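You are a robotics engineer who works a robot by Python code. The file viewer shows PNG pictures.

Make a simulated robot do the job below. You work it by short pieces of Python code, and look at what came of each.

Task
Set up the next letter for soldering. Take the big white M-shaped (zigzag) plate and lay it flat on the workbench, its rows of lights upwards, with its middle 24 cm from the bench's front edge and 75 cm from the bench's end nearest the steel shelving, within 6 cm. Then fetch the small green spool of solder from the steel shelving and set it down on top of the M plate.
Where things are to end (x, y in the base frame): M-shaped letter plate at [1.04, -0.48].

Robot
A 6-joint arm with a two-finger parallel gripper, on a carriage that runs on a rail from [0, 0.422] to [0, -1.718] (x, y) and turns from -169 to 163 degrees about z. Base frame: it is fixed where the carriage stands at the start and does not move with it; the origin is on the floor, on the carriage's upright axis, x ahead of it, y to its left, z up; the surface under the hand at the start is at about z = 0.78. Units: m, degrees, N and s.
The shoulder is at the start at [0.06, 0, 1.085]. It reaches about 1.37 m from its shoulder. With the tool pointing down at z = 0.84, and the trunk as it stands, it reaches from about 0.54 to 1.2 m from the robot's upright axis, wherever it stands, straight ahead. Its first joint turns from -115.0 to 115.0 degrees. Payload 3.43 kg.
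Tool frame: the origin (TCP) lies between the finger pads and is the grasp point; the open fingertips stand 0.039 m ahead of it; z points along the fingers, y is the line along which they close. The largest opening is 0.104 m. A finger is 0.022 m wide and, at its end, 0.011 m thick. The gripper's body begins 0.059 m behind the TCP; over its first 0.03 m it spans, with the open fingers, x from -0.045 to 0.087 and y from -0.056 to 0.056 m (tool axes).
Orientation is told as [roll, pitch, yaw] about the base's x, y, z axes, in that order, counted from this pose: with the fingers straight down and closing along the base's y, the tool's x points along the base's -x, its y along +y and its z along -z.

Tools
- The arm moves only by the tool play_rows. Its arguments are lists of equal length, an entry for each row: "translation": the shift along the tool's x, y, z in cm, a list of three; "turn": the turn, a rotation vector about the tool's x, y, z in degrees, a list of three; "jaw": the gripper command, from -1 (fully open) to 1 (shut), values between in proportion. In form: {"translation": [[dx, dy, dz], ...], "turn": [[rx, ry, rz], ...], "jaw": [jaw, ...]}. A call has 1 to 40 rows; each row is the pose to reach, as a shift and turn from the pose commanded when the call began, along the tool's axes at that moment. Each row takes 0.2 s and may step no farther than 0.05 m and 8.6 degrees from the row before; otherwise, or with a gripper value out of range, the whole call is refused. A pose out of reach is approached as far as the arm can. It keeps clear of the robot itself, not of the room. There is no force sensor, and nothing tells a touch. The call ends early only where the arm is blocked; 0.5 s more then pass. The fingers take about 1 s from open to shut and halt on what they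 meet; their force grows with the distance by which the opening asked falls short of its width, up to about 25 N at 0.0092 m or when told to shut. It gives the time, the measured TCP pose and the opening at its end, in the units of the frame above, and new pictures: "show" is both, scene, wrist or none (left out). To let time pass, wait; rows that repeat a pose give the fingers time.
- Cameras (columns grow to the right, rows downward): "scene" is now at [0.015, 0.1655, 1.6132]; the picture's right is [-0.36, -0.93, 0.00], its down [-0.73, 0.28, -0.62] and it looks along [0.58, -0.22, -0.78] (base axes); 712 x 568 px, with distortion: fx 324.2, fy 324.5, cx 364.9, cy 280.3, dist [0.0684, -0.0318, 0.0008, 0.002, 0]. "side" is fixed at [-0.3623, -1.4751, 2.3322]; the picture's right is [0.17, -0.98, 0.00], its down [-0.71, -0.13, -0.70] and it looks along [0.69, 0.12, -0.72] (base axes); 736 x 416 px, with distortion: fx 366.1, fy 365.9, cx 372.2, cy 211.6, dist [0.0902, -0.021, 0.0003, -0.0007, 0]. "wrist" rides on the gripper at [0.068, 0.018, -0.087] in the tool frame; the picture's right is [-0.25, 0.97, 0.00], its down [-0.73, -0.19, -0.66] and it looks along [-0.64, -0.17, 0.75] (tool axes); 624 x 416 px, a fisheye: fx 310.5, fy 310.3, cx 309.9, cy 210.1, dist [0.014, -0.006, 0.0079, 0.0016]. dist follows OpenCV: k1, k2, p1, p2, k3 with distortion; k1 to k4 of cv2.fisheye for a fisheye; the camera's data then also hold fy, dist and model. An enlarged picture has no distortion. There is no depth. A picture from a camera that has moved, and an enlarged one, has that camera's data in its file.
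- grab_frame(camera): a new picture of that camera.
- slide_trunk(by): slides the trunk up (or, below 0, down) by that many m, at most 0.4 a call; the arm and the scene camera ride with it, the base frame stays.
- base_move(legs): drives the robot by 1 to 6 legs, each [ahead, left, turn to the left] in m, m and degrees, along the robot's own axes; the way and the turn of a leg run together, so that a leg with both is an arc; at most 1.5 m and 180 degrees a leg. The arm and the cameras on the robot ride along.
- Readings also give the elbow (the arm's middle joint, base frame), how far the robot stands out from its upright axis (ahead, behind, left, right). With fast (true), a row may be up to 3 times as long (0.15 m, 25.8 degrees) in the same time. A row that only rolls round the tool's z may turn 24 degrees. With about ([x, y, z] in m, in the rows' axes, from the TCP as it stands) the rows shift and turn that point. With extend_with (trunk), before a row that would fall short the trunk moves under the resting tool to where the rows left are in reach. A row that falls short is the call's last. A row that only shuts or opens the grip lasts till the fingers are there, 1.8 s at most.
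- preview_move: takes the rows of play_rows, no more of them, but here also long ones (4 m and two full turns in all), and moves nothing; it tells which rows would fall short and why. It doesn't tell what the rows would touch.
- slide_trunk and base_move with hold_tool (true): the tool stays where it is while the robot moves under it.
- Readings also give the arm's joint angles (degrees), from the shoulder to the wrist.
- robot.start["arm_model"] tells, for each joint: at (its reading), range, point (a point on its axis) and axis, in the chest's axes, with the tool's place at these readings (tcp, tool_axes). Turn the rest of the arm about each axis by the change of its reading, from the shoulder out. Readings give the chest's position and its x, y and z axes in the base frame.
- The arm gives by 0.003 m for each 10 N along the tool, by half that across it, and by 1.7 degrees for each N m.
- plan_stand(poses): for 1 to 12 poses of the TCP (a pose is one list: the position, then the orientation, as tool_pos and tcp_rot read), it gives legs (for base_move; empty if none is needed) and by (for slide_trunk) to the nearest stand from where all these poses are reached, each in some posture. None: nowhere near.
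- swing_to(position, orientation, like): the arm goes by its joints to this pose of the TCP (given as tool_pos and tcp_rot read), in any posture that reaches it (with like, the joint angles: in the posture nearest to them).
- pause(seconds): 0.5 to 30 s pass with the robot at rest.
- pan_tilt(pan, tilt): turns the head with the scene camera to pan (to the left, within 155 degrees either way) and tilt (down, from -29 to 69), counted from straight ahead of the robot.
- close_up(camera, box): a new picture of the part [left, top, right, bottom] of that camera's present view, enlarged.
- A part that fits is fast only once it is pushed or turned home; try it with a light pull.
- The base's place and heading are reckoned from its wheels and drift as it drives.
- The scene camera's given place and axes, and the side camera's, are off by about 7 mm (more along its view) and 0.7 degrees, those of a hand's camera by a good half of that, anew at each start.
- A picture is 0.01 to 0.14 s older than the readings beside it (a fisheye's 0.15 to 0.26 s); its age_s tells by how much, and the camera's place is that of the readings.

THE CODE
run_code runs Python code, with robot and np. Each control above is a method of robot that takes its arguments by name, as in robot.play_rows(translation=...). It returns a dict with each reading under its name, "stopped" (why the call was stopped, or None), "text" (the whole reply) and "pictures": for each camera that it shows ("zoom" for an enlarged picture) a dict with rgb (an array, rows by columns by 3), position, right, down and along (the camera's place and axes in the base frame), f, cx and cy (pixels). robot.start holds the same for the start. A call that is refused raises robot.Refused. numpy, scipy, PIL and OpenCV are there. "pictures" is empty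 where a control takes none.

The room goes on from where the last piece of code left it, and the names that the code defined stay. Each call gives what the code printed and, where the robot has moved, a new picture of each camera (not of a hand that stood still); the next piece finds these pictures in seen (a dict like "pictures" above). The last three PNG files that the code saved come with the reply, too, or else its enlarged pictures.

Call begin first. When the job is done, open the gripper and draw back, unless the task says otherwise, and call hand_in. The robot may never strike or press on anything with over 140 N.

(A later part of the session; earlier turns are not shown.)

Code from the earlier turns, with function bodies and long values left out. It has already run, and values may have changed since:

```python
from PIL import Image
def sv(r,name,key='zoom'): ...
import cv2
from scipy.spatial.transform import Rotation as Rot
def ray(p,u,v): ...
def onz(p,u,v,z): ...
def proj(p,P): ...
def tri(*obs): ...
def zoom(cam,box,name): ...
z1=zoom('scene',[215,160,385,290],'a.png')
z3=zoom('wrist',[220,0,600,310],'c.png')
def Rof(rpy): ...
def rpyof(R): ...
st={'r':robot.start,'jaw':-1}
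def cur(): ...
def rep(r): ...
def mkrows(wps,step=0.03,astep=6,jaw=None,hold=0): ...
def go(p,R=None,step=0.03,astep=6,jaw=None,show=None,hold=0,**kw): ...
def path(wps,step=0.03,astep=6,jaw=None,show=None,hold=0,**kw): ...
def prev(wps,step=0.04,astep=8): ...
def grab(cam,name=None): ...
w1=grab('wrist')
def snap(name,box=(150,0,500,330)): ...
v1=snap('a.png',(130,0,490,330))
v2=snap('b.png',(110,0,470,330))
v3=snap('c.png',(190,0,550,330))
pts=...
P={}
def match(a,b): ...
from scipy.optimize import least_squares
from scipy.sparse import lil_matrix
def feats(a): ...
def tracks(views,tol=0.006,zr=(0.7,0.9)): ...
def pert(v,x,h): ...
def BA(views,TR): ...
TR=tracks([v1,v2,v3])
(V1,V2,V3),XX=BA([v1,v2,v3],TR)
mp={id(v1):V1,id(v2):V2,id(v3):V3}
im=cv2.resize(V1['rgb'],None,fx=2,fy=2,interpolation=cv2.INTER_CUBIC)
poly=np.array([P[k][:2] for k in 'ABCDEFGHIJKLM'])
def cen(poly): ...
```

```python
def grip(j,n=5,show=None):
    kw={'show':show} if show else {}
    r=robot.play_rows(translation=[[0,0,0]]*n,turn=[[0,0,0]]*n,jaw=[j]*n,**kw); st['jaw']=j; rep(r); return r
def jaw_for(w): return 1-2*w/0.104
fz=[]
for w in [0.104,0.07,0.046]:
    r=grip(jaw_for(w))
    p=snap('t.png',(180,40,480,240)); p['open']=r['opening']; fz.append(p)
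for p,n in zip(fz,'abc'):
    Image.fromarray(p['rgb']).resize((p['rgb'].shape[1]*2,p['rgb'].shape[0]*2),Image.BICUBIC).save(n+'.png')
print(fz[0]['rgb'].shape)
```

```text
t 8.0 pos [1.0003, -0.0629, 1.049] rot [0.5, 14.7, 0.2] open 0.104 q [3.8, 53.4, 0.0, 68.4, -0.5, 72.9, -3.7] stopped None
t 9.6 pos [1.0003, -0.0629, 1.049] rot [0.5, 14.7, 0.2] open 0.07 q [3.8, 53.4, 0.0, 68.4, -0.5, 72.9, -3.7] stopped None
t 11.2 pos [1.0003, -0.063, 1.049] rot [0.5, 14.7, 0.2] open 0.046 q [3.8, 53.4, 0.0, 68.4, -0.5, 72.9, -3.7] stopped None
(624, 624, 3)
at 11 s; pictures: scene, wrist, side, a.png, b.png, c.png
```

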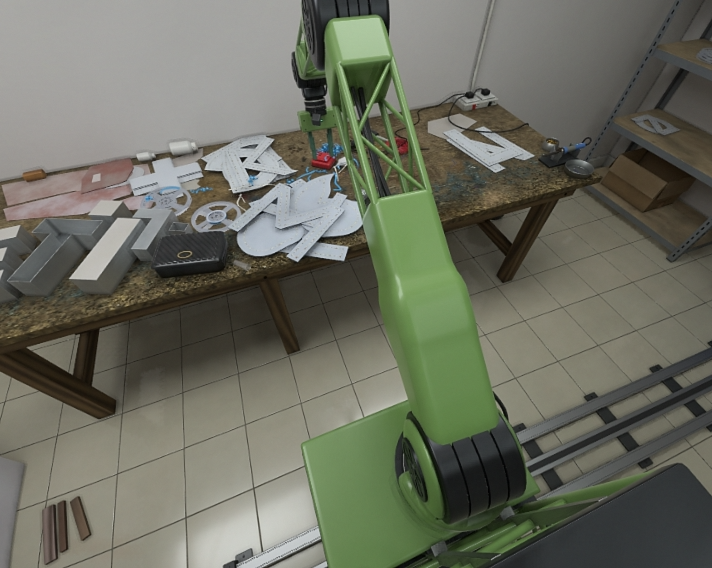

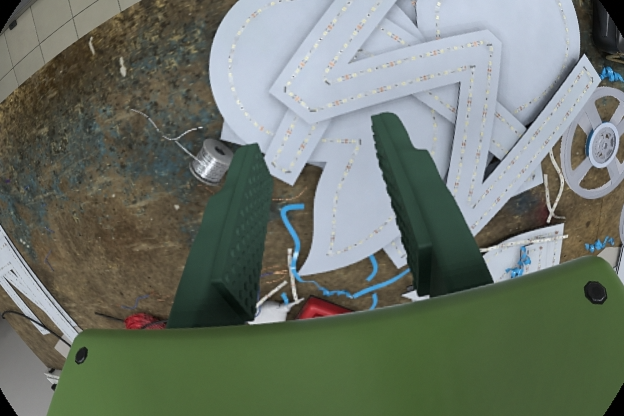

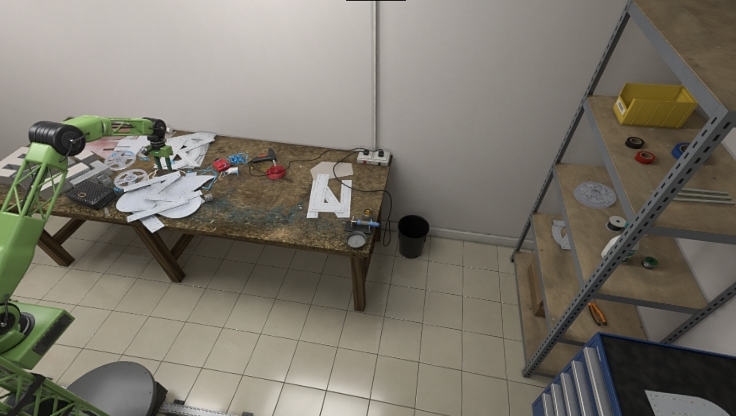

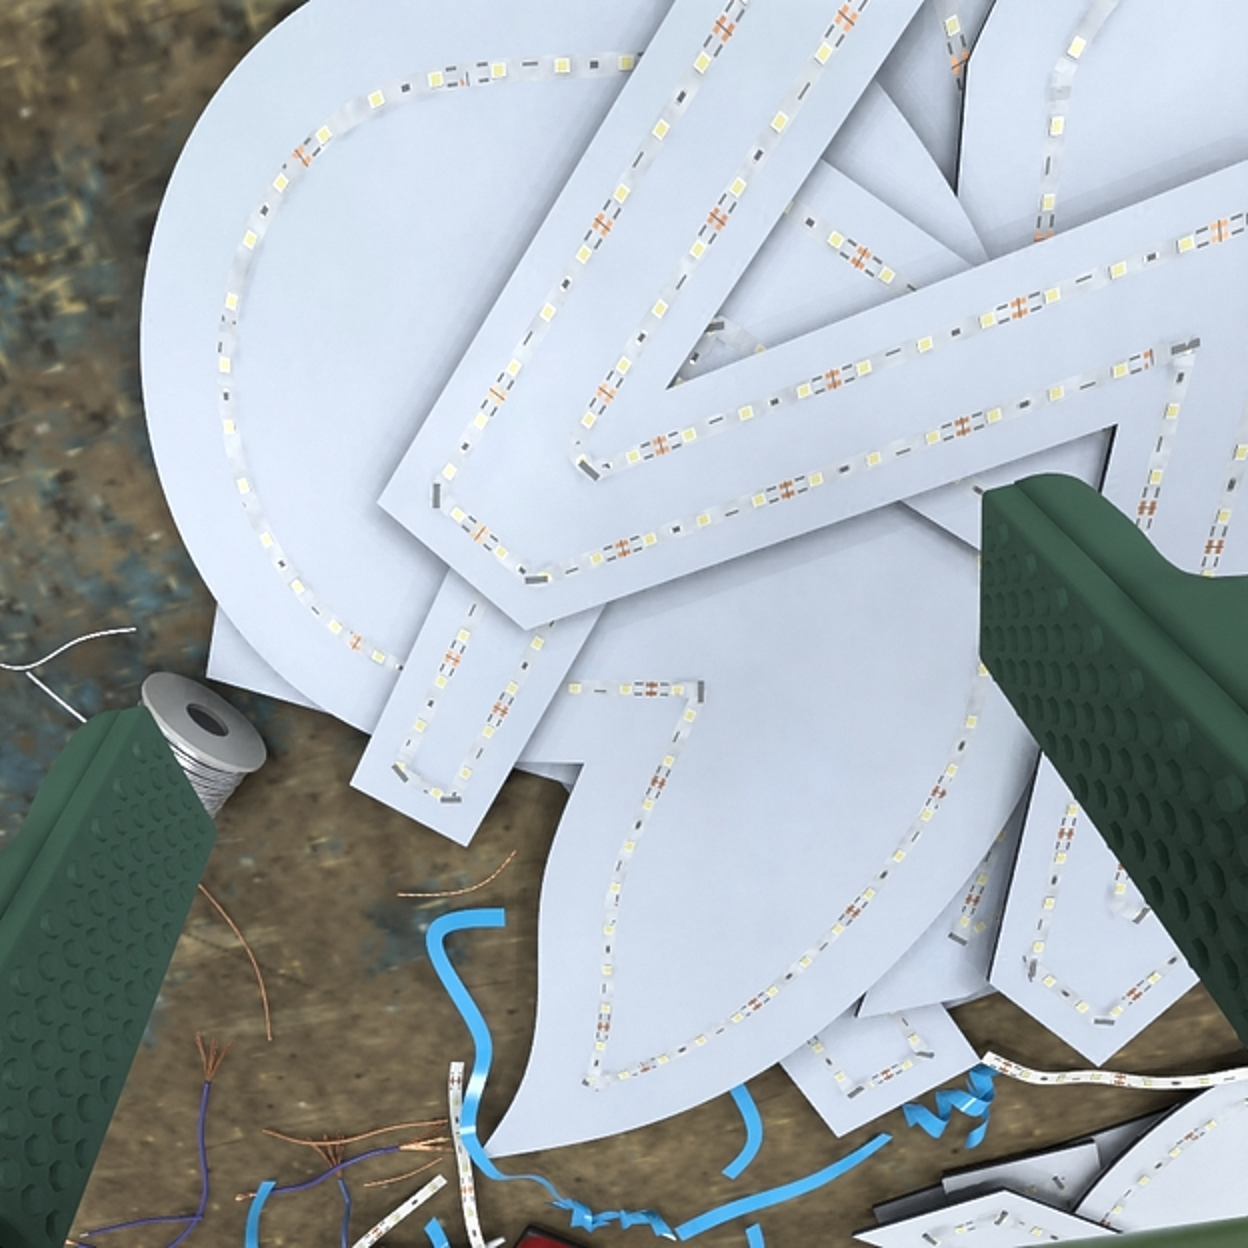

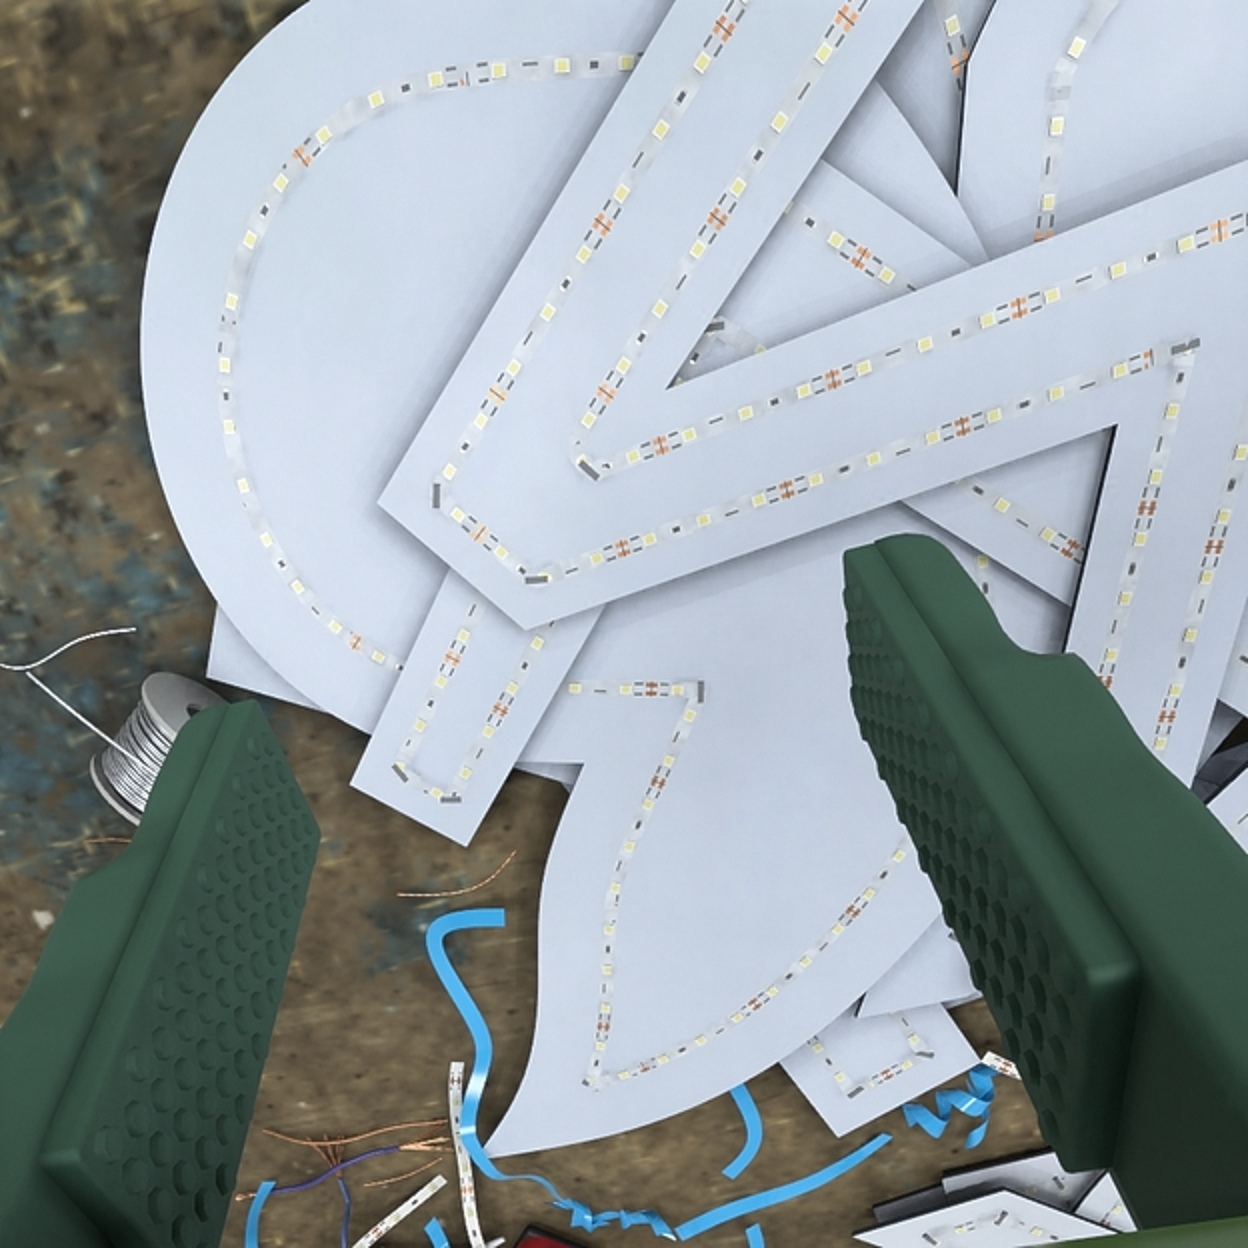

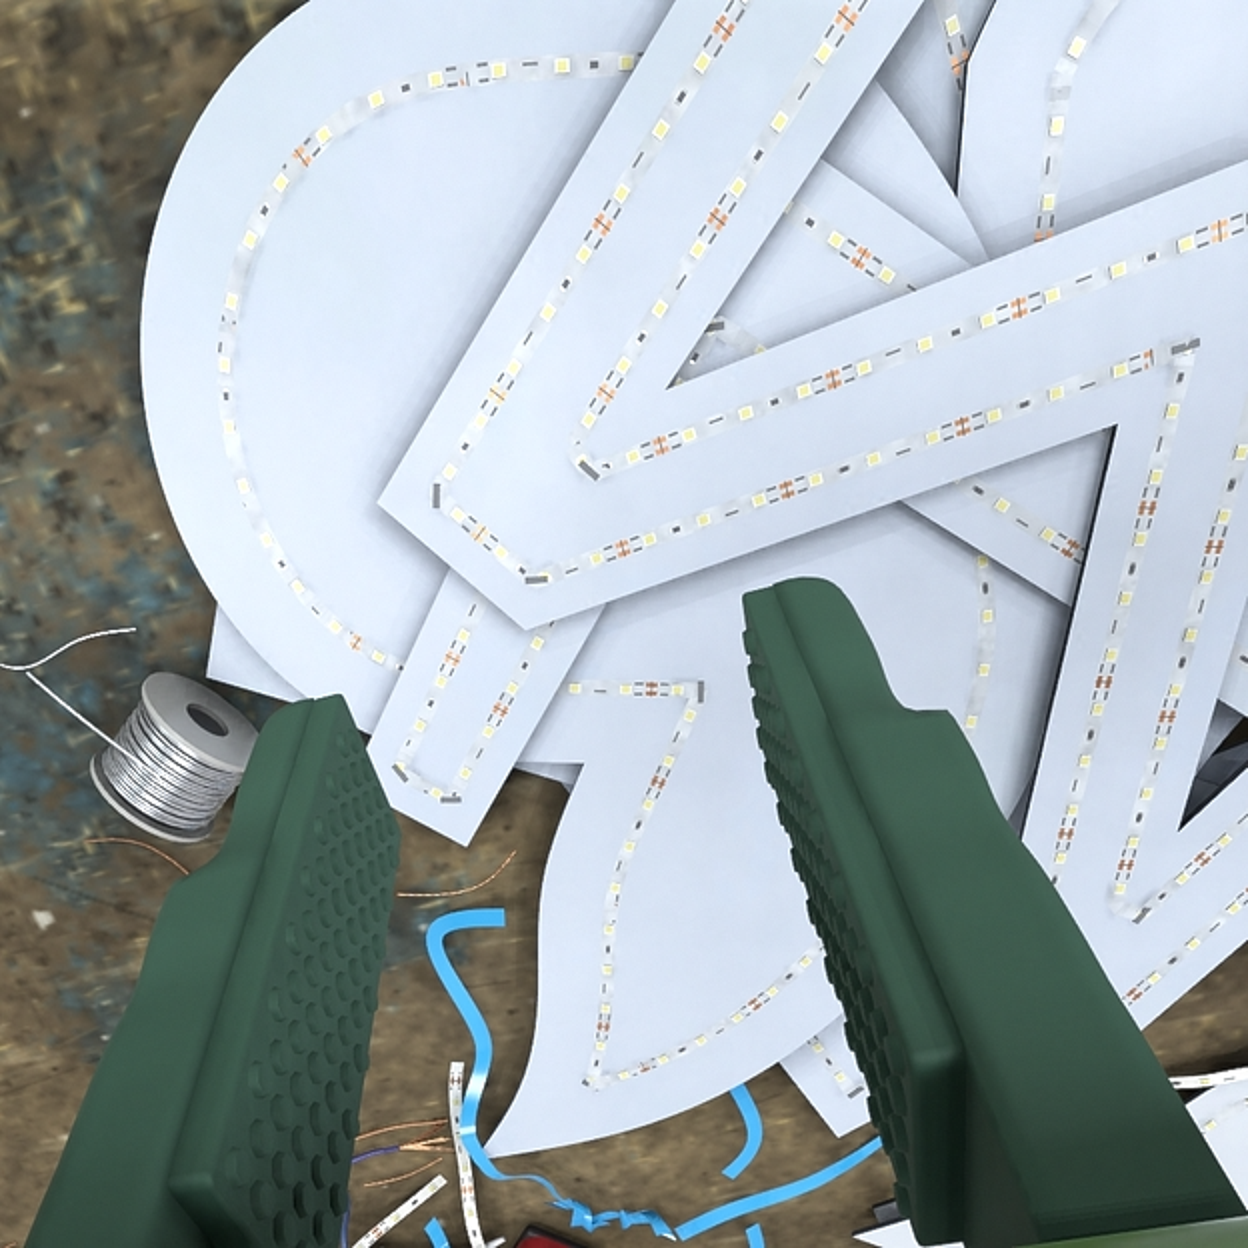

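```python
def toolray(p,u,v):
    o,d=ray(p,u,v);t,R=p['tool'];return R.T@(o-t),R.T@d
def tip(p,u,v,y):
    o,d=toolray(p,u/2,v/2);return o+d*(y-o[1])/d[1]
for p,l,l2,r in zip(fz,[(146,706),(257,701),(345,696)],[(216,828),(321,833),(400,825)],[(982,492),(845,551),(743,594)]):
    w=p['open']/2
    print(p['open'],tip(p,*l,-w),tip(p,*l2,-w),tip(p,*r,w))
print(tip(fz[0],981,647,0.052))
```

```text
0.104 [ 0.0081 -0.052   0.0467] [-0.0141 -0.052   0.0472] [0.0217 0.052  0.0168]
0.07 [ 0.0066 -0.035   0.043 ] [-0.0166 -0.035   0.0433] [ 0.0283  0.035  -0.0029]
0.046 [ 0.0042 -0.023   0.0431] [-0.0185 -0.023   0.0438] [ 0.0445  0.023  -0.0401]
[0.0056 0.052  0.0161]
at 11 s; pictures: none, as the robot has not moved
```

```python
def pair(p,l,r):
    o,dl=toolray(p,l[0]/2,l[1]/2);o,dr=toolray(p,r[0]/2,r[1]/2)
    s=np.linalg.lstsq(np.c_[-dl,dr],[0,p['open'],0],rcond=None)[0]
    return o+dl*s[0],o+dr*s[1],o
for p,l,r in zip(fz,[(146,706),(257,701),(345,696)],[(982,492),(845,551),(743,594)]):
    print(p['open'],*pair(p,l,r))
print(*pair(fz[0],(216,828),(981,647)))
print(*pair(fz[1],(80,1165),(1090,975)))
print(*pair(fz[2],(208,1188),(915,1062)))
```

```text
0.104 [ 0.0132 -0.046   0.0352] [0.0137 0.058  0.0354] [ 0.0667  0.0182 -0.0869]
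0.07 [ 0.0136 -0.0288  0.0278] [0.0141 0.0412 0.028 ] [ 0.0667  0.0182 -0.0869]
0.046 [ 0.0138 -0.0166  0.0231] [0.0143 0.0294 0.0233] [ 0.0667  0.0183 -0.0868]
[-0.0068 -0.0456  0.035 ] [-0.006   0.0584  0.0355] [ 0.0667  0.0182 -0.0869]
[ 0.0133 -0.0291 -0.0399] [ 0.0139  0.0409 -0.0393] [ 0.0667  0.0182 -0.0869]
[ 0.0145 -0.017  -0.0448] [ 0.0148  0.029  -0.0444] [ 0.0667  0.0183 -0.0868]
at 11 s; pictures: none, as the robot has not moved
```

```python
def tipz(w): return 0.039-0.207*(0.104-w)
go([1.0,0.04,0.93],[0,0,0],jaw=-1,hold=2); u1=snap('t.png',(170,0,470,290))
go([0.99,0.06,0.92],[0,0,-45],hold=2); u2=snap('a.png',(170,0,470,290))
go([0.985,0.05,0.90],[0,0,-85],hold=2); u3=snap('b.png',(170,0,470,290))
go([0.985,0.12,0.90],[0,0,-85],hold=2); u4=snap('c.png',(170,0,470,290))
```

```text
t 13.1 pos [0.9981, 0.0397, 0.9299] rot [0.0, -0.1, -0.3] open 0.1037 q [-2.4, 54.5, 0.0, 82.1, -0.1, 43.4, 2.8] stopped None
t 15.1 pos [0.9901, 0.0605, 0.9221] rot [-0.1, -0.1, -45.2] open 0.1037 q [-3.7, 54.7, 0.0, 83.3, -0.2, 42.0, 49.1] stopped None
t 17.0 pos [0.9841, 0.0502, 0.897] rot [-0.2, -0.1, -84.6] open 0.1037 q [-3.1, 55.7, 0.0, 84.5, -0.1, 40.0, 87.8] stopped None
t 18.1 pos [0.9852, 0.1193, 0.901] rot [-0.3, -0.2, -85.1] open 0.1037 q [-7.4, 55.9, 0.0, 83.1, -0.1, 41.1, 92.6] stopped None
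at 18 s; pictures: scene, wrist, side, a.png, b.png, c.png
```

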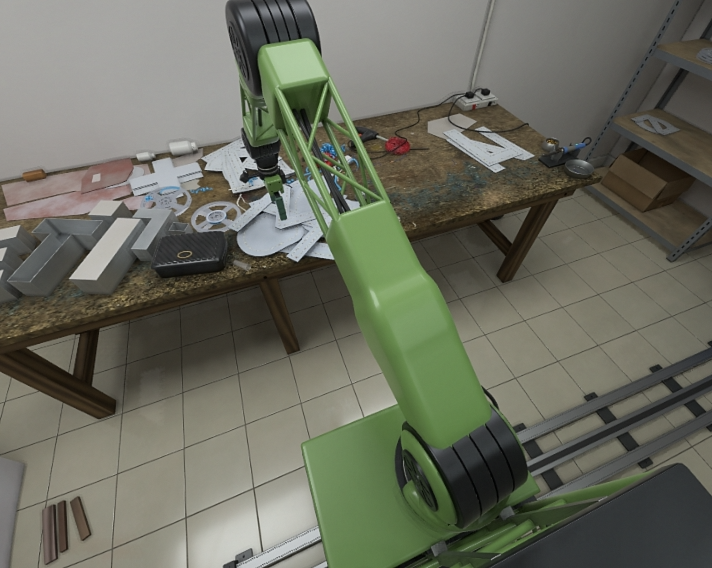

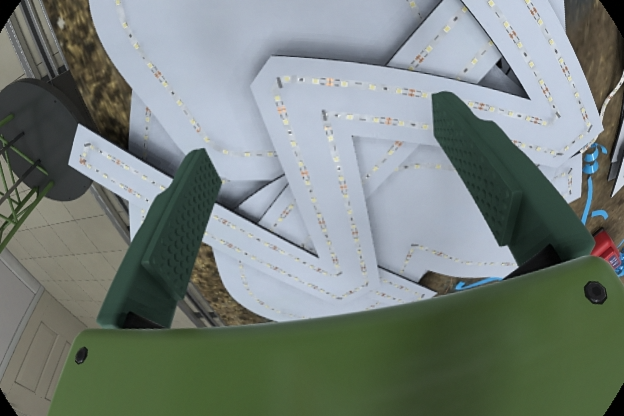

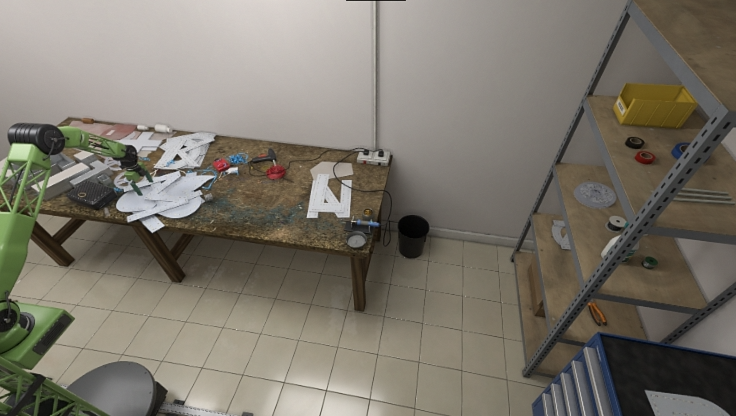

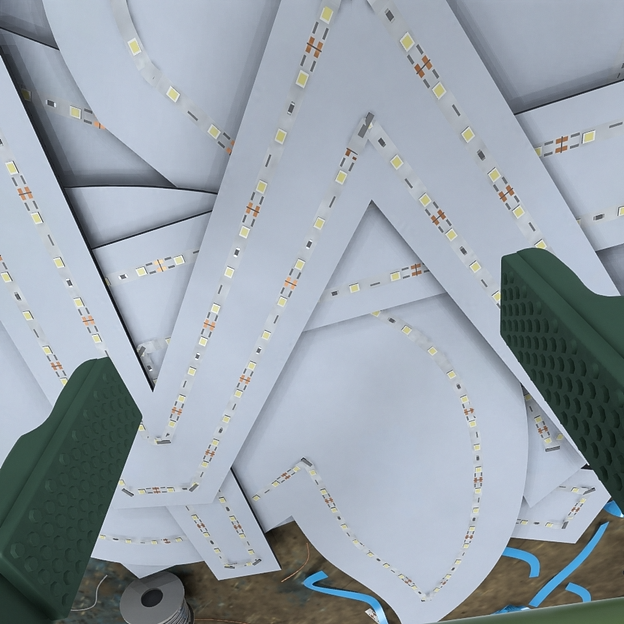

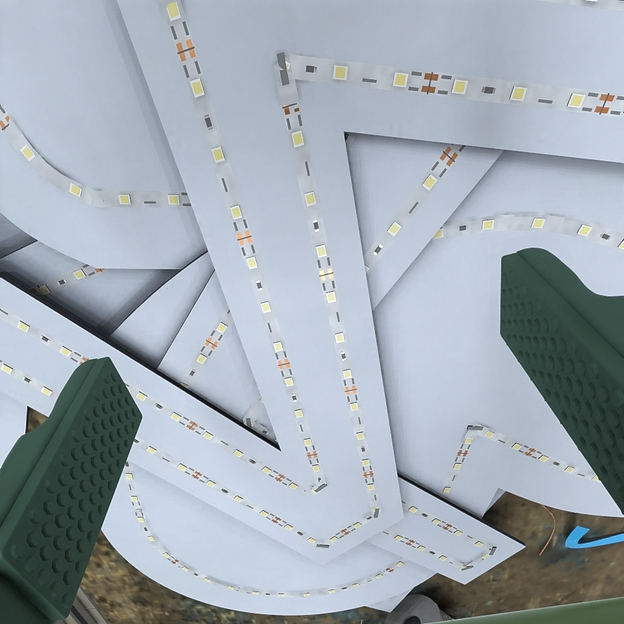

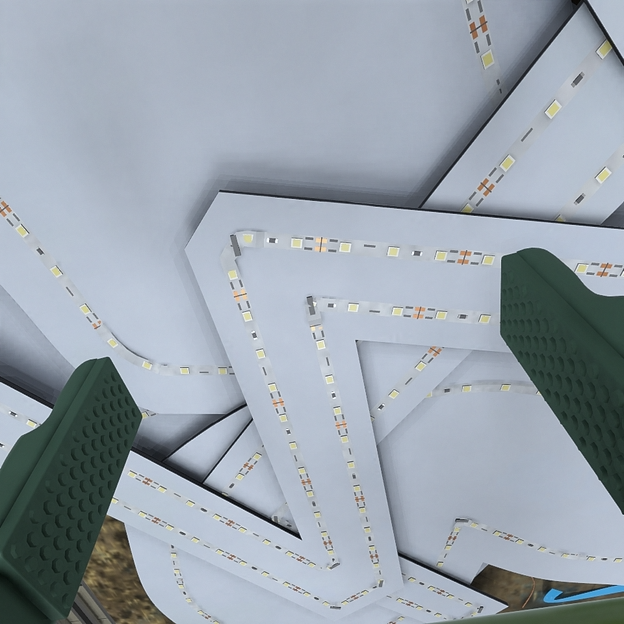

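```python
from scipy import ndimage as ndi
def leds(v):
    im=cv2.GaussianBlur(v['rgb'].astype(np.float32),(0,0),0.8)
    y=(im[...,0]+im[...,1])/2-im[...,2]
    m=(y>6)&(im[...,1]>140)&(np.abs(im[...,0]-im[...,1])<12)
    L,n=ndi.label(m);out=[]
    for i,s in enumerate(ndi.find_objects(L)):
        mk=L[s]==i+1;a=mk.sum()
        if a<6 or a>400: continue
        if s[0].start<2 or s[1].start<2 or s[0].stop>m.shape[0]-2 or s[1].stop>m.shape[1]-2: continue
        if a<0.4*mk.size: continue
        c=ndi.center_of_mass(mk*(y[s]))
        out.append((c[1]+s[1].start,c[0]+s[0].start))
    return np.array(out)
def corr(v,d=np.array([-0.0035,-0.006,0.004])):
    w=dict(v);w['position']=v['position']+v['tool'][1]@d;return w
views=[v1,v2,v3,fz[0],u1,u2,u3,u4]
cv_=[corr(v) for v in views]
LD=[leds(v) for v in views];print([len(l) for l in LD])
XY=[np.array([onz(v,*u,0.800) for u in l]) for v,l in zip(cv_,LD)]
im=np.full((1200,1200,3),255,np.uint8)
cols=[(255,0,0),(0,160,0),(0,0,255),(200,200,0),(255,0,255),(0,200,200),(0,0,0),(255,128,0)]
for X,c in zip(XY,cols):
    for q in X: cv2.circle(im,(int(600-(q[1]-0.06)*3500),int(600-(q[0]-1.0)*3500)),3,c,-1)
Image.fromarray(im).save('a.png')
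```

```text
[220, 197, 158, 152, 135, 110, 98, 108]
at 18 s; pictures: a.png
```

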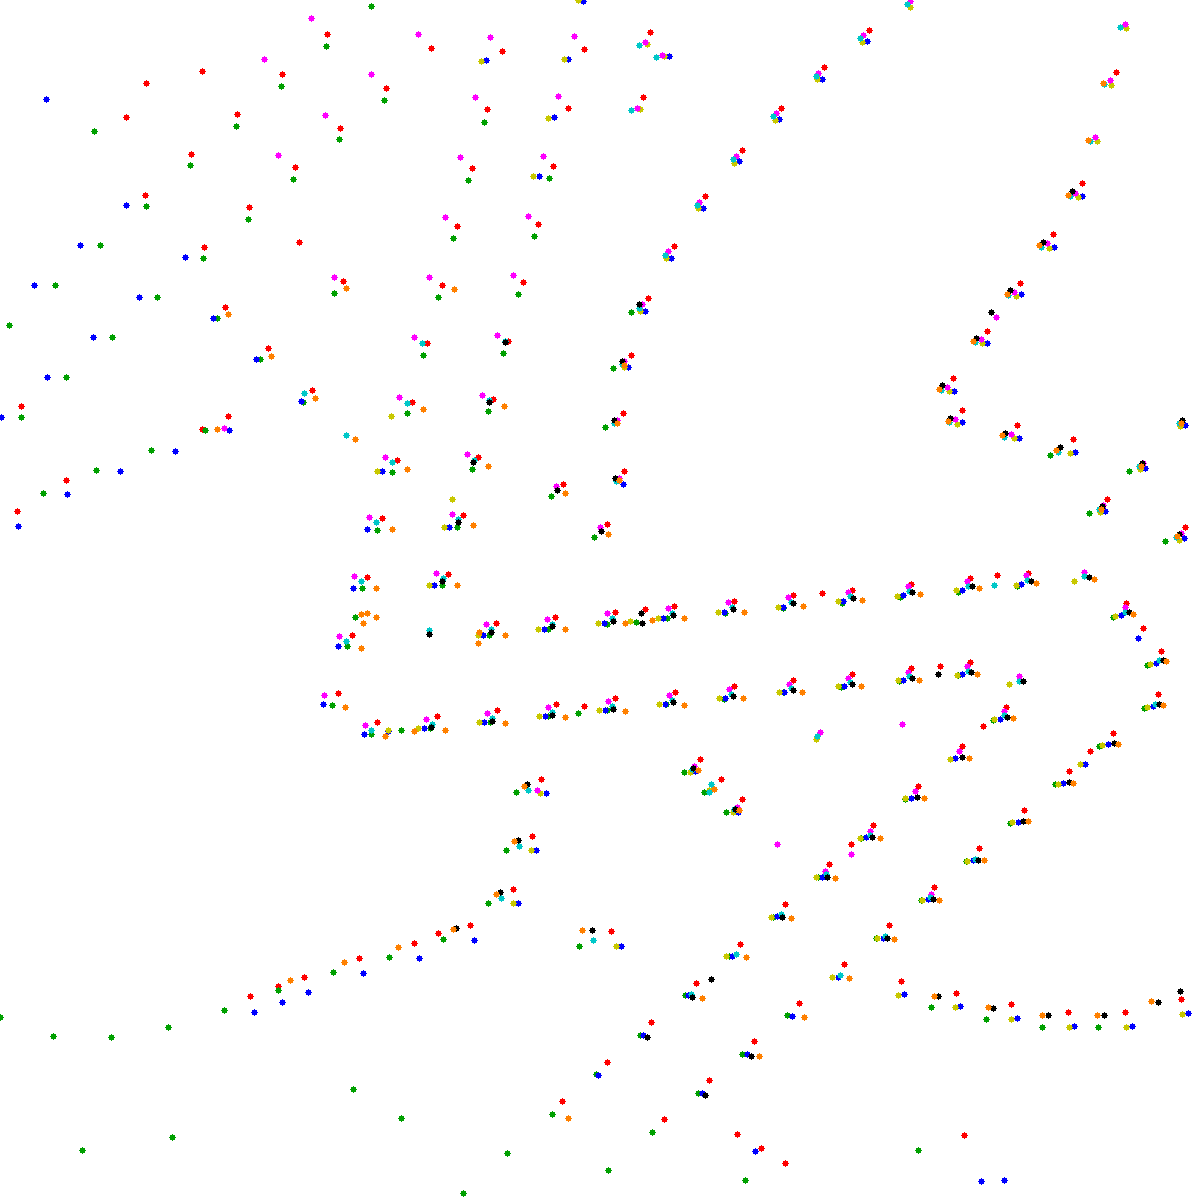

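```python
def ledtracks(vs,LD,tol=0.003):
    obs=[(i,tuple(u)) for i,l in enumerate(LD) for u in l]
    vi=np.array([i for i,u in obs])
    O=np.array([ray(vs[i],*u)[0] for i,u in obs]);D=np.array([ray(vs[i],*u)[1] for i,u in obs])
    cands=[]
    zs=np.arange(0.780,0.816,0.002)
    Q=np.array([O+D*((z-O[:,2])/D[:,2])[:,None] for z in zs])[:,:,:2]
    for a in range(len(obs)):
        best=None
        for zi in range(len(zs)):
            d=np.linalg.norm(Q[zi]-Q[zi,a],axis=1);g=[];sc=0
            for i in range(len(vs)):
                idx=np.where(vi==i)[0];b=idx[np.argmin(d[idx])]
                if d[b]<tol: g.append(b);sc+=1-0.5*d[b]/tol
            if best is None or sc>best[0]: best=(sc,g)
        cands.append(best)
    cands.sort(key=lambda c:-c[0]);used=set();T=[]
    for sc,g in cands:
        if len(g)>=3 and not used&set(g): used|=set(g);T.append([obs[b] for b in g])
    return T
TL=ledtracks(cv_,LD,0.004)
VV,XL=BA(cv_,TL)
TL=ledtracks(VV,LD,0.0015)
VV,XL=BA(cv_,TL)
def ortho(v,z,c,sc=3500,n=1200):
    jj,ii=np.meshgrid(np.arange(n),np.arange(n))
    W=np.stack([c[0]-(ii-n/2)/sc,c[1]-(jj-n/2)/sc,np.full(ii.shape,z)],-1)-v['position']
    zz=W@v['along']
    return cv2.remap(v['rgb'],(v['cx']+v['f']*(W@v['right'])/zz).astype(np.float32),(v['cy']+v['f']*(W@v['down'])/zz).astype(np.float32),cv2.INTER_CUBIC)
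im=ortho(VV[0],0.803,(1.0,0.08),3000)
for X,t in zip(XL,TL):
    u,v=int(600-(X[1]-0.08)*3000),int(600-(X[0]-1.0)*3000)
    cv2.circle(im,(u,v),2,(0,0,255),-1);cv2.putText(im,'%.1f'%((X[2]-0.8)*1000),(u+3,v),0,0.45,(255,0,0) if len(t)>3 else (150,0,150),1)
Image.fromarray(im).save('a.png')
```

```text
n 181 rms 0.10885413626176338 h [-0.0723 -0.1802  0.0242] [ 0.0009 -0.0008 -0.0001]
[[ 0.0718  0.0421 -0.0177]
 [-0.0161 -0.0855  0.0854]
 [ 0.0092 -0.0614 -0.0927]
 [-0.0647 -0.0476 -0.0187]
 [ 0.0304 -0.0032 -0.0367]
 [ 0.0202  0.0656  0.0374]
 [ 0.0749  0.047   0.0469]
 [ 0.0035  0.0132 -0.0523]] [[-0.002   0.0017  0.0009]
 [ 0.0009 -0.0017  0.0005]
 [ 0.0005  0.0009  0.0003]
 [ 0.0008 -0.0002  0.0004]
 [-0.0003 -0.0001 -0.0009]
 [ 0.0003 -0.0007 -0.0001]
 [-0.0006 -0.0009 -0.0009]
 [ 0.0004  0.001  -0.    ]]
n 184 rms 0.09452844293080795 h [-0.0683 -0.1789  0.0201] [ 0.0009 -0.0007 -0.0001]
[[ 0.0845  0.0455 -0.0168]
 [-0.0149 -0.0869  0.0837]
 [-0.0035 -0.0673 -0.0913]
 [-0.0638 -0.0452 -0.0208]
 [ 0.0266 -0.0046 -0.0379]
 [ 0.0231  0.0653  0.0391]
 [ 0.078   0.0461  0.0478]
 [ 0.0026  0.0154 -0.0518]] [[-0.002   0.0017  0.0009]
 [ 0.0009 -0.0017  0.0005]
 [ 0.0005  0.0009  0.0003]
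 [ 0.0008 -0.0003  0.0004]
 [-0.0003 -0.0001 -0.001 ]
 [ 0.0003 -0.0007 -0.0001]
 [-0.0006 -0.0009 -0.0009]
 [ 0.0004  0.001  -0.0001]]
at 18 s; pictures: a.png
```

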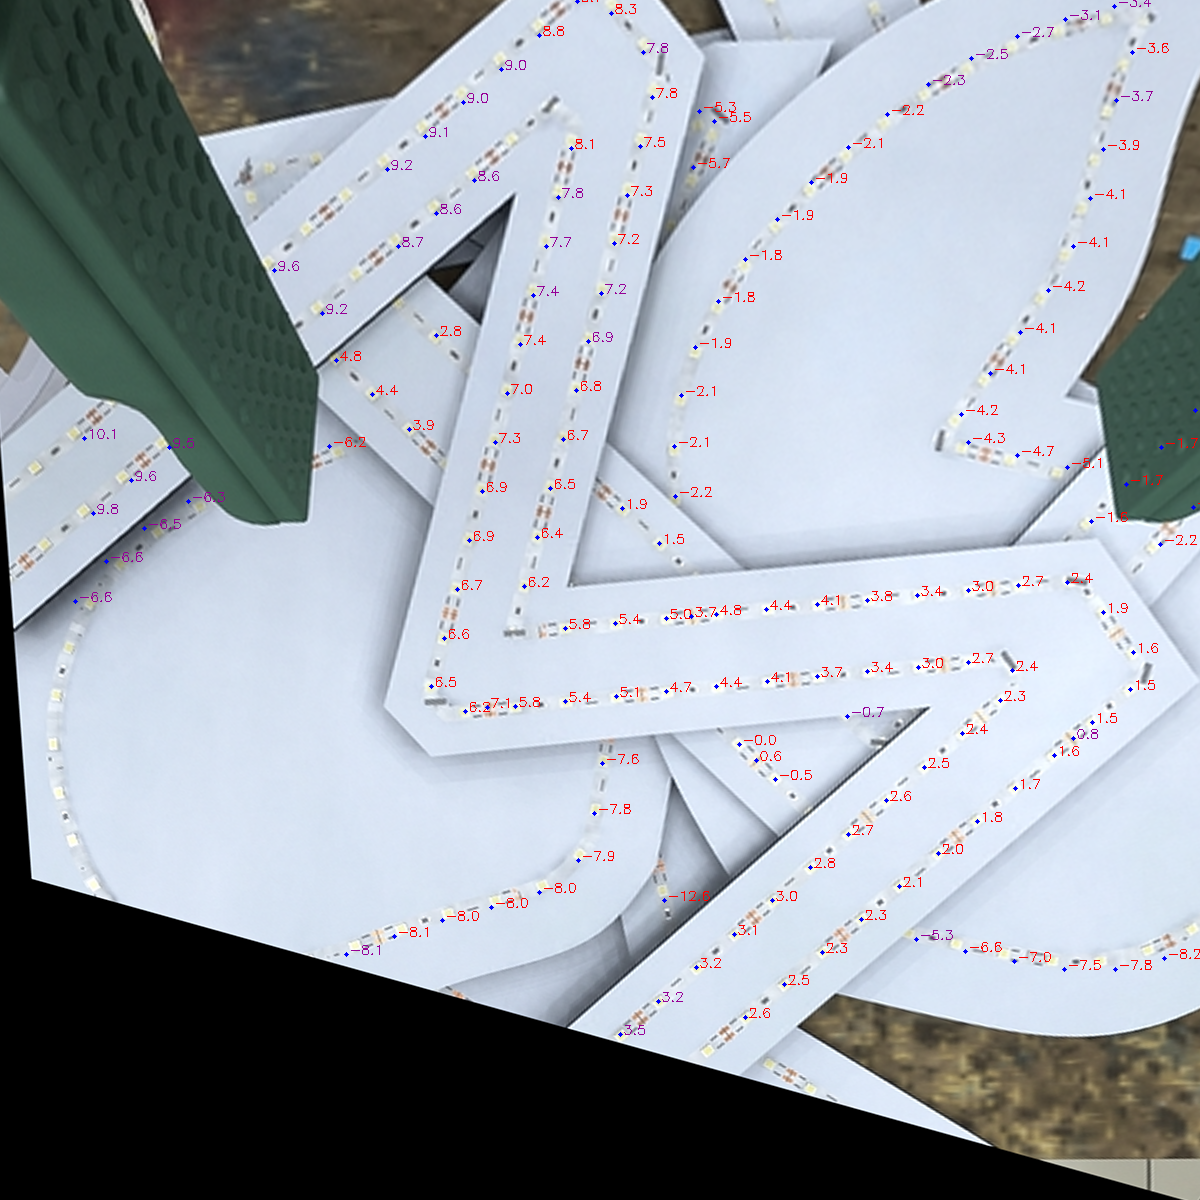

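```python
A1,A2,A3,A0,U1,U2,U3,U4=VV
pp=dict(K=[(U3,344,132),(U4,356,340),(U2,372,200),(A1,367,240),(A0,557.5,212.5)],
F=[(U3,281,451),(U4,301,541),(U2,153,391),(A1,211,226),(A0,334,194)],
J=[(U3,403,517),(A1,174,310),(A2,101,357),(A0,263,314.5)],
E=[(U4,185,252),(A1,417,141),(A2,289,215),(A3,448,134)],
D=[(U4,220,191),(A1,440,160),(A2,314,233),(A3,472,152)],
I=[(A1,117,265),(A2,44,316),(A3,126,261),(A0,189,251)])
Q={}
for k,o in pp.items():
    Q[k],res=tri(*o);print(k,Q[k],res)
d1=(Q['J']-Q['K'])[:2];d1/=np.linalg.norm(d1);d2=(Q['F']-Q['E'])[:2];d2/=np.linalg.norm(d2)
print(np.degrees(np.arctan2(d1[1],d1[0])),np.degrees(np.arctan2(d2[1],d2[0])))
nrm=np.array([-d1[1],d1[0]]);wd=(Q['K']-Q['E'])[:2]@nrm;print(nrm,wd,(Q['J']-Q['F'])[:2]@nrm)
gc=Q['K'][:2]+d1*0.022-nrm*wd/2;print(gc)
# hand-eye correction for later
HD=np.array([-0.0035,-0.006,0.004]);HH=np.r_[np.radians([-0.0683,-0.1789,0.0201]),[0.0009,-0.0007,-0.0001]]
def fix(v): return pert(corr(v),np.zeros(6),HH)
for p,l,r in zip(fz,[(146,706),(257,701),(345,696)],[(982,492),(845,551),(743,594)]): print(pair(fix(p),l,r)[:2])
# bench height
TB=tracks([A1,A2,A3,A0],0.001);XB=np.array([tri(*[([A1,A2,A3,A0][i],*u) for i,u in t])[0] for t in TB]);print(np.percentile(XB[XB[:,2]<0.785][:,2],[10,50,90]))
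```

```text
K [1.0047 0.0907 0.8049] [0.0002, 0.0001, 0.0003, 0.0003, 0.0001]
F [ 0.9645 -0.029   0.8033] [0.0004, 0.0005, 0.0003, 0.0005, 0.0004]
J [ 1.0208 -0.0859  0.801 ] [0.0003, 0.0003, 0.0005, 0.0001]
E [0.9484 0.1359 0.8052] [0.001, 0.0013, 0.0005, 0.0008]
D [0.9648 0.1517 0.8053] [0.0005, 0.0004, 0.0009, 0.0011]
I [ 0.9728 -0.121   0.7979] [0.0003, 0.0007, 0.0002, 0.0006]
-84.79094512139969 -84.42360488753617
[0.9959 0.0908] 0.05196377807046617 0.05090153546719995
[0.9808 0.0664]
(array([ 0.0101, -0.0514,  0.0395]), array([0.0104, 0.0526, 0.0396]))
(array([ 0.0105, -0.0342,  0.0321]), array([0.0109, 0.0358, 0.0323]))
(array([ 0.0107, -0.022 ,  0.0274]), array([0.0111, 0.024 , 0.0276]))
[0.7649 0.7771 0.7785]
at 18 s; pictures: none, as the robot has not moved
```

```python
go([0.9808,0.0664,0.87],[0,0,-84.6],jaw=jaw_for(0.061),hold=3)
go([0.9808,0.0664,0.843],[0,0,-84.6],step=0.01,hold=2)
def look(name,box=(200,60,440,260),up=2):
    p=snap(name,box); 
    if up!=1: Image.fromarray(cv2.resize(p['rgb'],None,fx=up,fy=up,interpolation=cv2.INTER_CUBIC)).save(name)
    return fix(p)
def mark(p,ptsW,name,up=2):
    im=cv2.resize(p['rgb'],None,fx=up,fy=up,interpolation=cv2.INTER_CUBIC)
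    for X in ptsW:
        u,v=(proj(p,X)+0.5)*up-0.5; cv2.circle(im,(int(round(u)),int(round(v))),3,(255,0,0),-1)
    Image.fromarray(im).save(name)
g1=look('a.png')
t,R=cur();w=st['r']['opening']/2
foot=[]
for sx in(-.011,.011):
    for sy in(-w,w):
        X=t+R@np.array([sx,sy,tipz(2*w)]);foot.append(X.copy());X[2]=0.805;foot.append(X)
mark(g1,foot+[Q['K'],Q['E'],Q['F']],'a.png')
```

```text
t 19.5 pos [0.9817, 0.0676, 0.8701] rot [0.3, 0.1, -84.6] open 0.0612 q [-4.1, 57.2, 0.0, 85.2, 0.2, 37.3, 88.5] stopped None
t 20.6 pos [0.9822, 0.0647, 0.8434] rot [0.2, 0.1, -84.5] open 0.0612 q [-4.0, 58.8, 0.0, 85.3, 0.2, 35.6, 88.4] stopped None
at 21 s; pictures: scene, wrist, side, a.png
```

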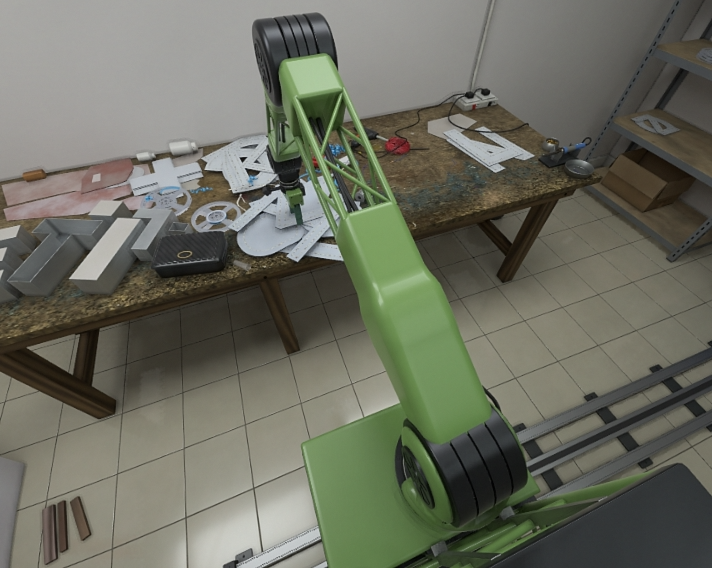

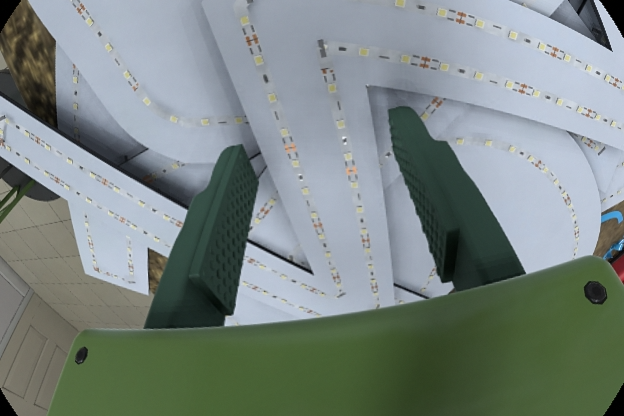

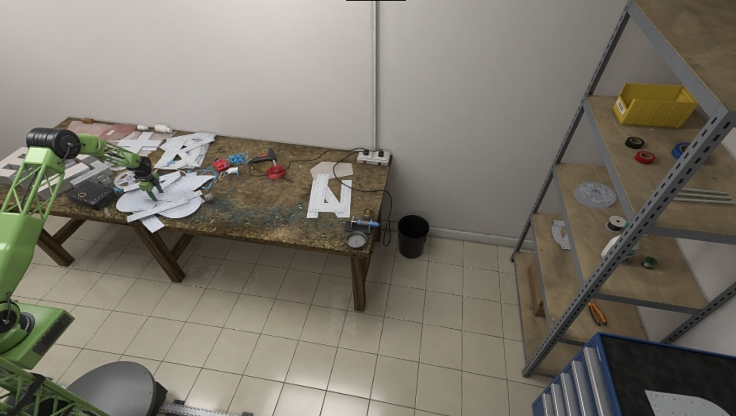

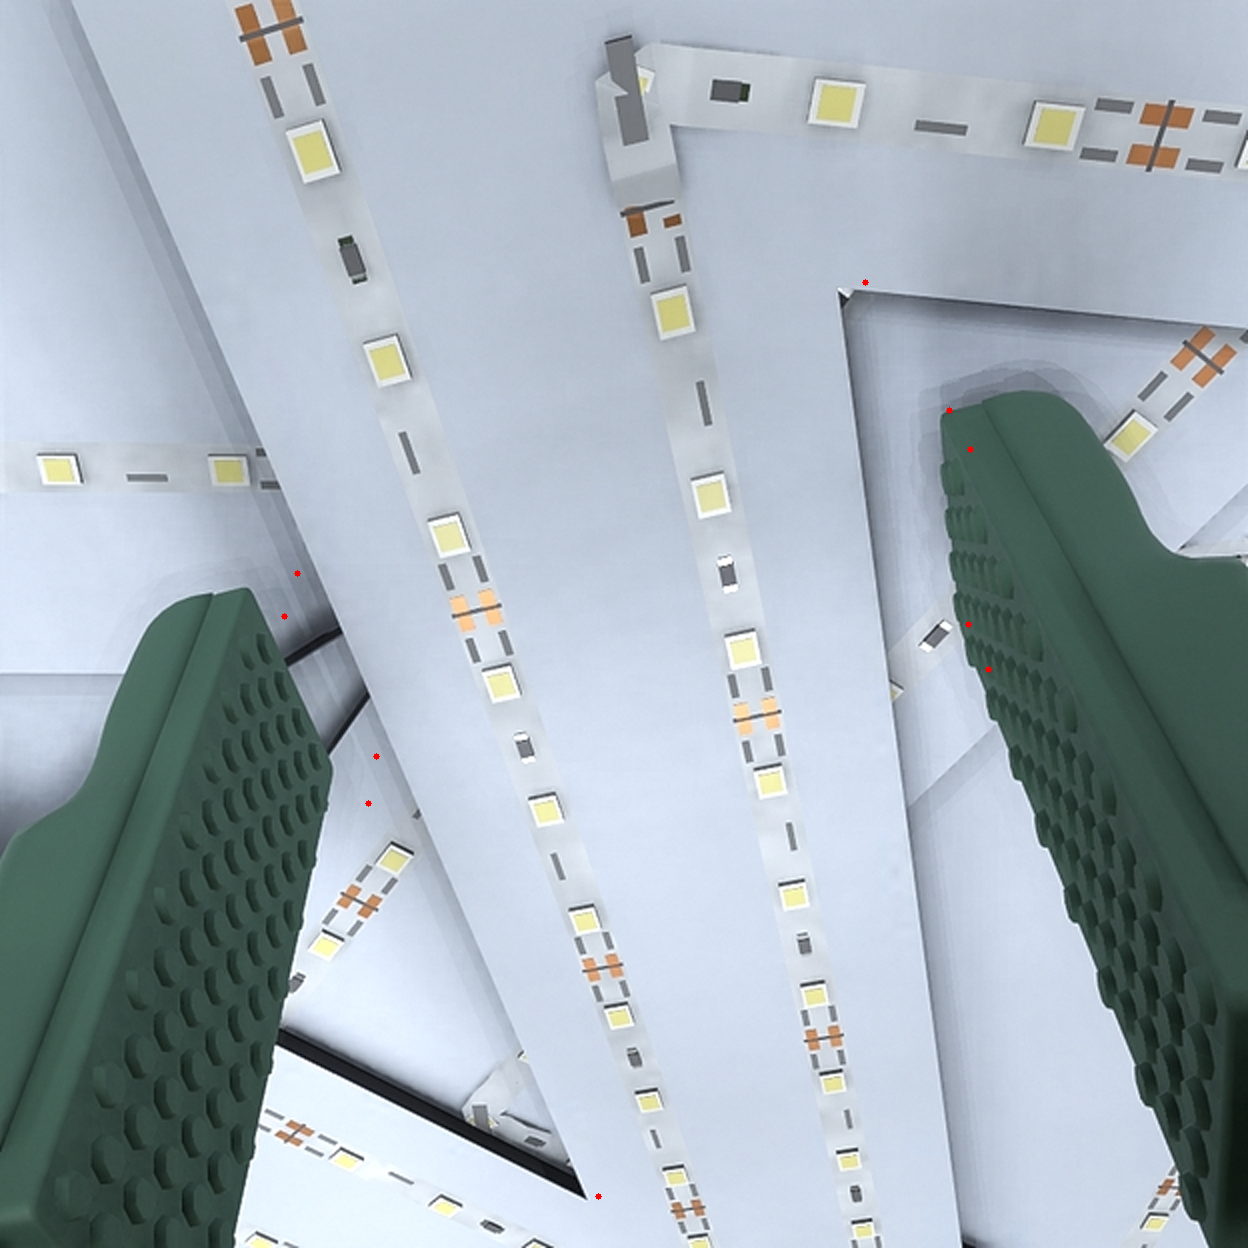

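```python
c0=fix(fz[0]);t0,Rt0=fz[0]['tool']
CT_p=Rt0.T@(c0['position']-t0)+np.array([0,-0.0008,-0.0005]);CT_R=Rt0.T@np.array([c0['right'],c0['down'],c0['along']]).T
def camfromtool(p,t,R):
    w=dict(p);w['position']=t+R@CT_p;w['right'],w['down'],w['along']=(R@CT_R).T;return w
def toolfromcam(w):
    R=np.array([w['right'],w['down'],w['along']]).T@CT_R.T;return w['position']-R@CT_p,R
# LEDs that belong to the M
Mpoly=np.array([(Q[k] if k in Q else P[k]+np.array([0.002,-0.004,0]))[:2] for k in 'ABCDEFGHIJKLM'],np.float32)
good=np.array([len(t)>=4 for t in TL])
inM=np.array([cv2.pointPolygonTest(Mpoly,(float(x[0]),float(x[1])),True)>0.005 for x in XL])&good
co=np.linalg.lstsq(np.c_[XL[inM,:2],np.ones(inM.sum())],XL[inM,2],rcond=None)[0]
inM&=np.abs(np.c_[XL[:,:2],np.ones(len(XL))]@co-XL[:,2])<0.0006
XM=XL[inM];print(len(XM),co)
def leds2(v):
    im=cv2.GaussianBlur(v['rgb'].astype(np.float32),(0,0),0.8)
    y=(im[...,0]+im[...,1])/2-im[...,2]
    m=(y>8)&(im[...,1]>140)&(np.abs(im[...,0]-im[...,1])<12)
    L,n=ndi.label(m);out=[]
    for i,s in enumerate(ndi.find_objects(L)):
        mk=L[s]==i+1;a=mk.sum()
        if a<8 or a>900 or a<0.4*mk.size: continue
        if s[0].start<2 or s[1].start<2 or s[0].stop>m.shape[0]-2 or s[1].stop>m.shape[1]-2: continue
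        c=ndi.center_of_mass(mk);out.append((c[1]+s[1].start,c[0]+s[0].start))
    return np.array(out)
def pnp(p,X,tols=(22,10,4,2)):
    U=leds2(p);w=p
    for tol in tols:
        pr=np.array([proj(w,x) for x in X]);d=np.linalg.norm(pr[:,None]-U[None],axis=2);j=d.argmin(1);ok=d.min(1)<tol
        f=lambda x:(np.array([proj(pert(w,x,np.zeros(6)),y) for y in X[ok]])-U[j[ok]]).ravel()
        s=least_squares(f,np.zeros(6),loss='soft_l1',x_scale=0.001);w=pert(w,s.x,np.zeros(6))
    t,R=toolfromcam(w);print('pnp n',ok.sum(),'rms %.2f'%np.sqrt(np.mean(s.fun**2)),'tool',t,'rpy',rpyof(R).round(2));return t,R
g1=look('a.png',(170,0,470,290),1)
t,R=pnp(g1,XM);print(toolfromcam(g1)[0],cur()[0])
print('across err',(t[:2]+R[:2,2]*0.03-gc)@nrm,'along',(t[:2]+R[:2,2]*0.03-gc)@d1)
```

```text
66 [0.0142 0.0219 0.7897]
pnp n 40 rms 0.09 tool [0.9819 0.0683 0.8427] rpy [  0.11   0.22 -84.56]
[0.98   0.0681 0.8432] [0.9822 0.0647 0.8434]
across err 0.0013312324066443563 along -0.001921183614018317
at 21 s; pictures: a.png
```

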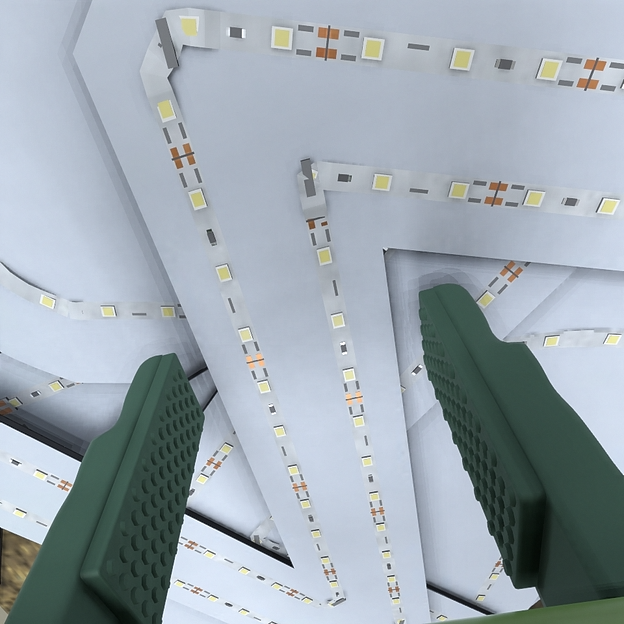

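```python
def rel(d,n=2,jaw=None,hold=1,rv=(0,0,0),show=None):
    t,R=cur();j=st['jaw'] if jaw is None else jaw
    dl=R.T@np.array(d,float)*100;rl=R.T@np.array(rv,float)
    ss=[i/n for i in range(1,n+1)]+[1]*hold
    r=robot.play_rows(translation=[(dl*s).tolist() for s in ss],turn=[(rl*s).tolist() for s in ss],jaw=[j]*len(ss))
    st['jaw']=j;rep(r);return r
dxy=-0.002*nrm+0.0015*d1
rel([dxy[0],dxy[1],-0.005]);g=look('a.png',(170,0,470,290),1);t,R=pnp(g,XM)
rel([0,0,-0.005]);g=look('a.png',(170,0,470,290),1);t,R=pnp(g,XM)
rel([0,0,-0.002]);g=look('a.png',(170,0,470,290),1);t,R=pnp(g,XM)
rel([0,0,-0.002]);g=look('a.png',(170,0,470,290),1);t,R=pnp(g,XM)
print('across err',(t[:2]+R[:2,2]*0.03-gc)@nrm,'along',(t[:2]+R[:2,2]*0.03-gc)@d1)
g=look('b.png',(220,60,440,200),2)
```

```text
t 21.5 pos [0.9798, 0.0648, 0.8383] rot [0.2, 0.1, -84.5] open 0.0612 q [-4.0, 59.1, 0.0, 85.5, 0.2, 35.1, 88.4] stopped None
pnp n 39 rms 0.09 tool [0.9804 0.0666 0.8379] rpy [  0.09   0.22 -84.57]
t 22.2 pos [0.979, 0.0641, 0.8353] rot [0.5, 0.1, -84.5] open 0.0608 q [-4.0, 59.2, 0.0, 85.6, 0.3, 34.7, 88.3] stopped None
pnp n 37 rms 0.08 tool [0.98   0.0667 0.8355] rpy [  0.33   0.62 -84.56]
t 22.9 pos [0.98, 0.0645, 0.8334] rot [0.7, 0.1, -84.5] open 0.0604 q [-4.0, 59.2, 0.0, 85.7, 0.2, 34.4, 88.4] stopped None
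pnp n 37 rms 0.10 tool [0.98   0.0665 0.835 ] rpy [  0.73   1.05 -84.56]
t 23.6 pos [0.9802, 0.0644, 0.8329] rot [1.0, -0.1, -84.5] open 0.0599 q [-4.0, 59.3, 0.0, 85.8, 0.1, 34.0, 88.4] stopped None
pnp n 35 rms 0.09 tool [0.9801 0.0663 0.8347] rpy [  1.05   1.32 -84.55]
across err -0.0002340680051743233 along -0.0006515314043120869
at 24 s; pictures: scene, wrist, side, a.png, b.png
```

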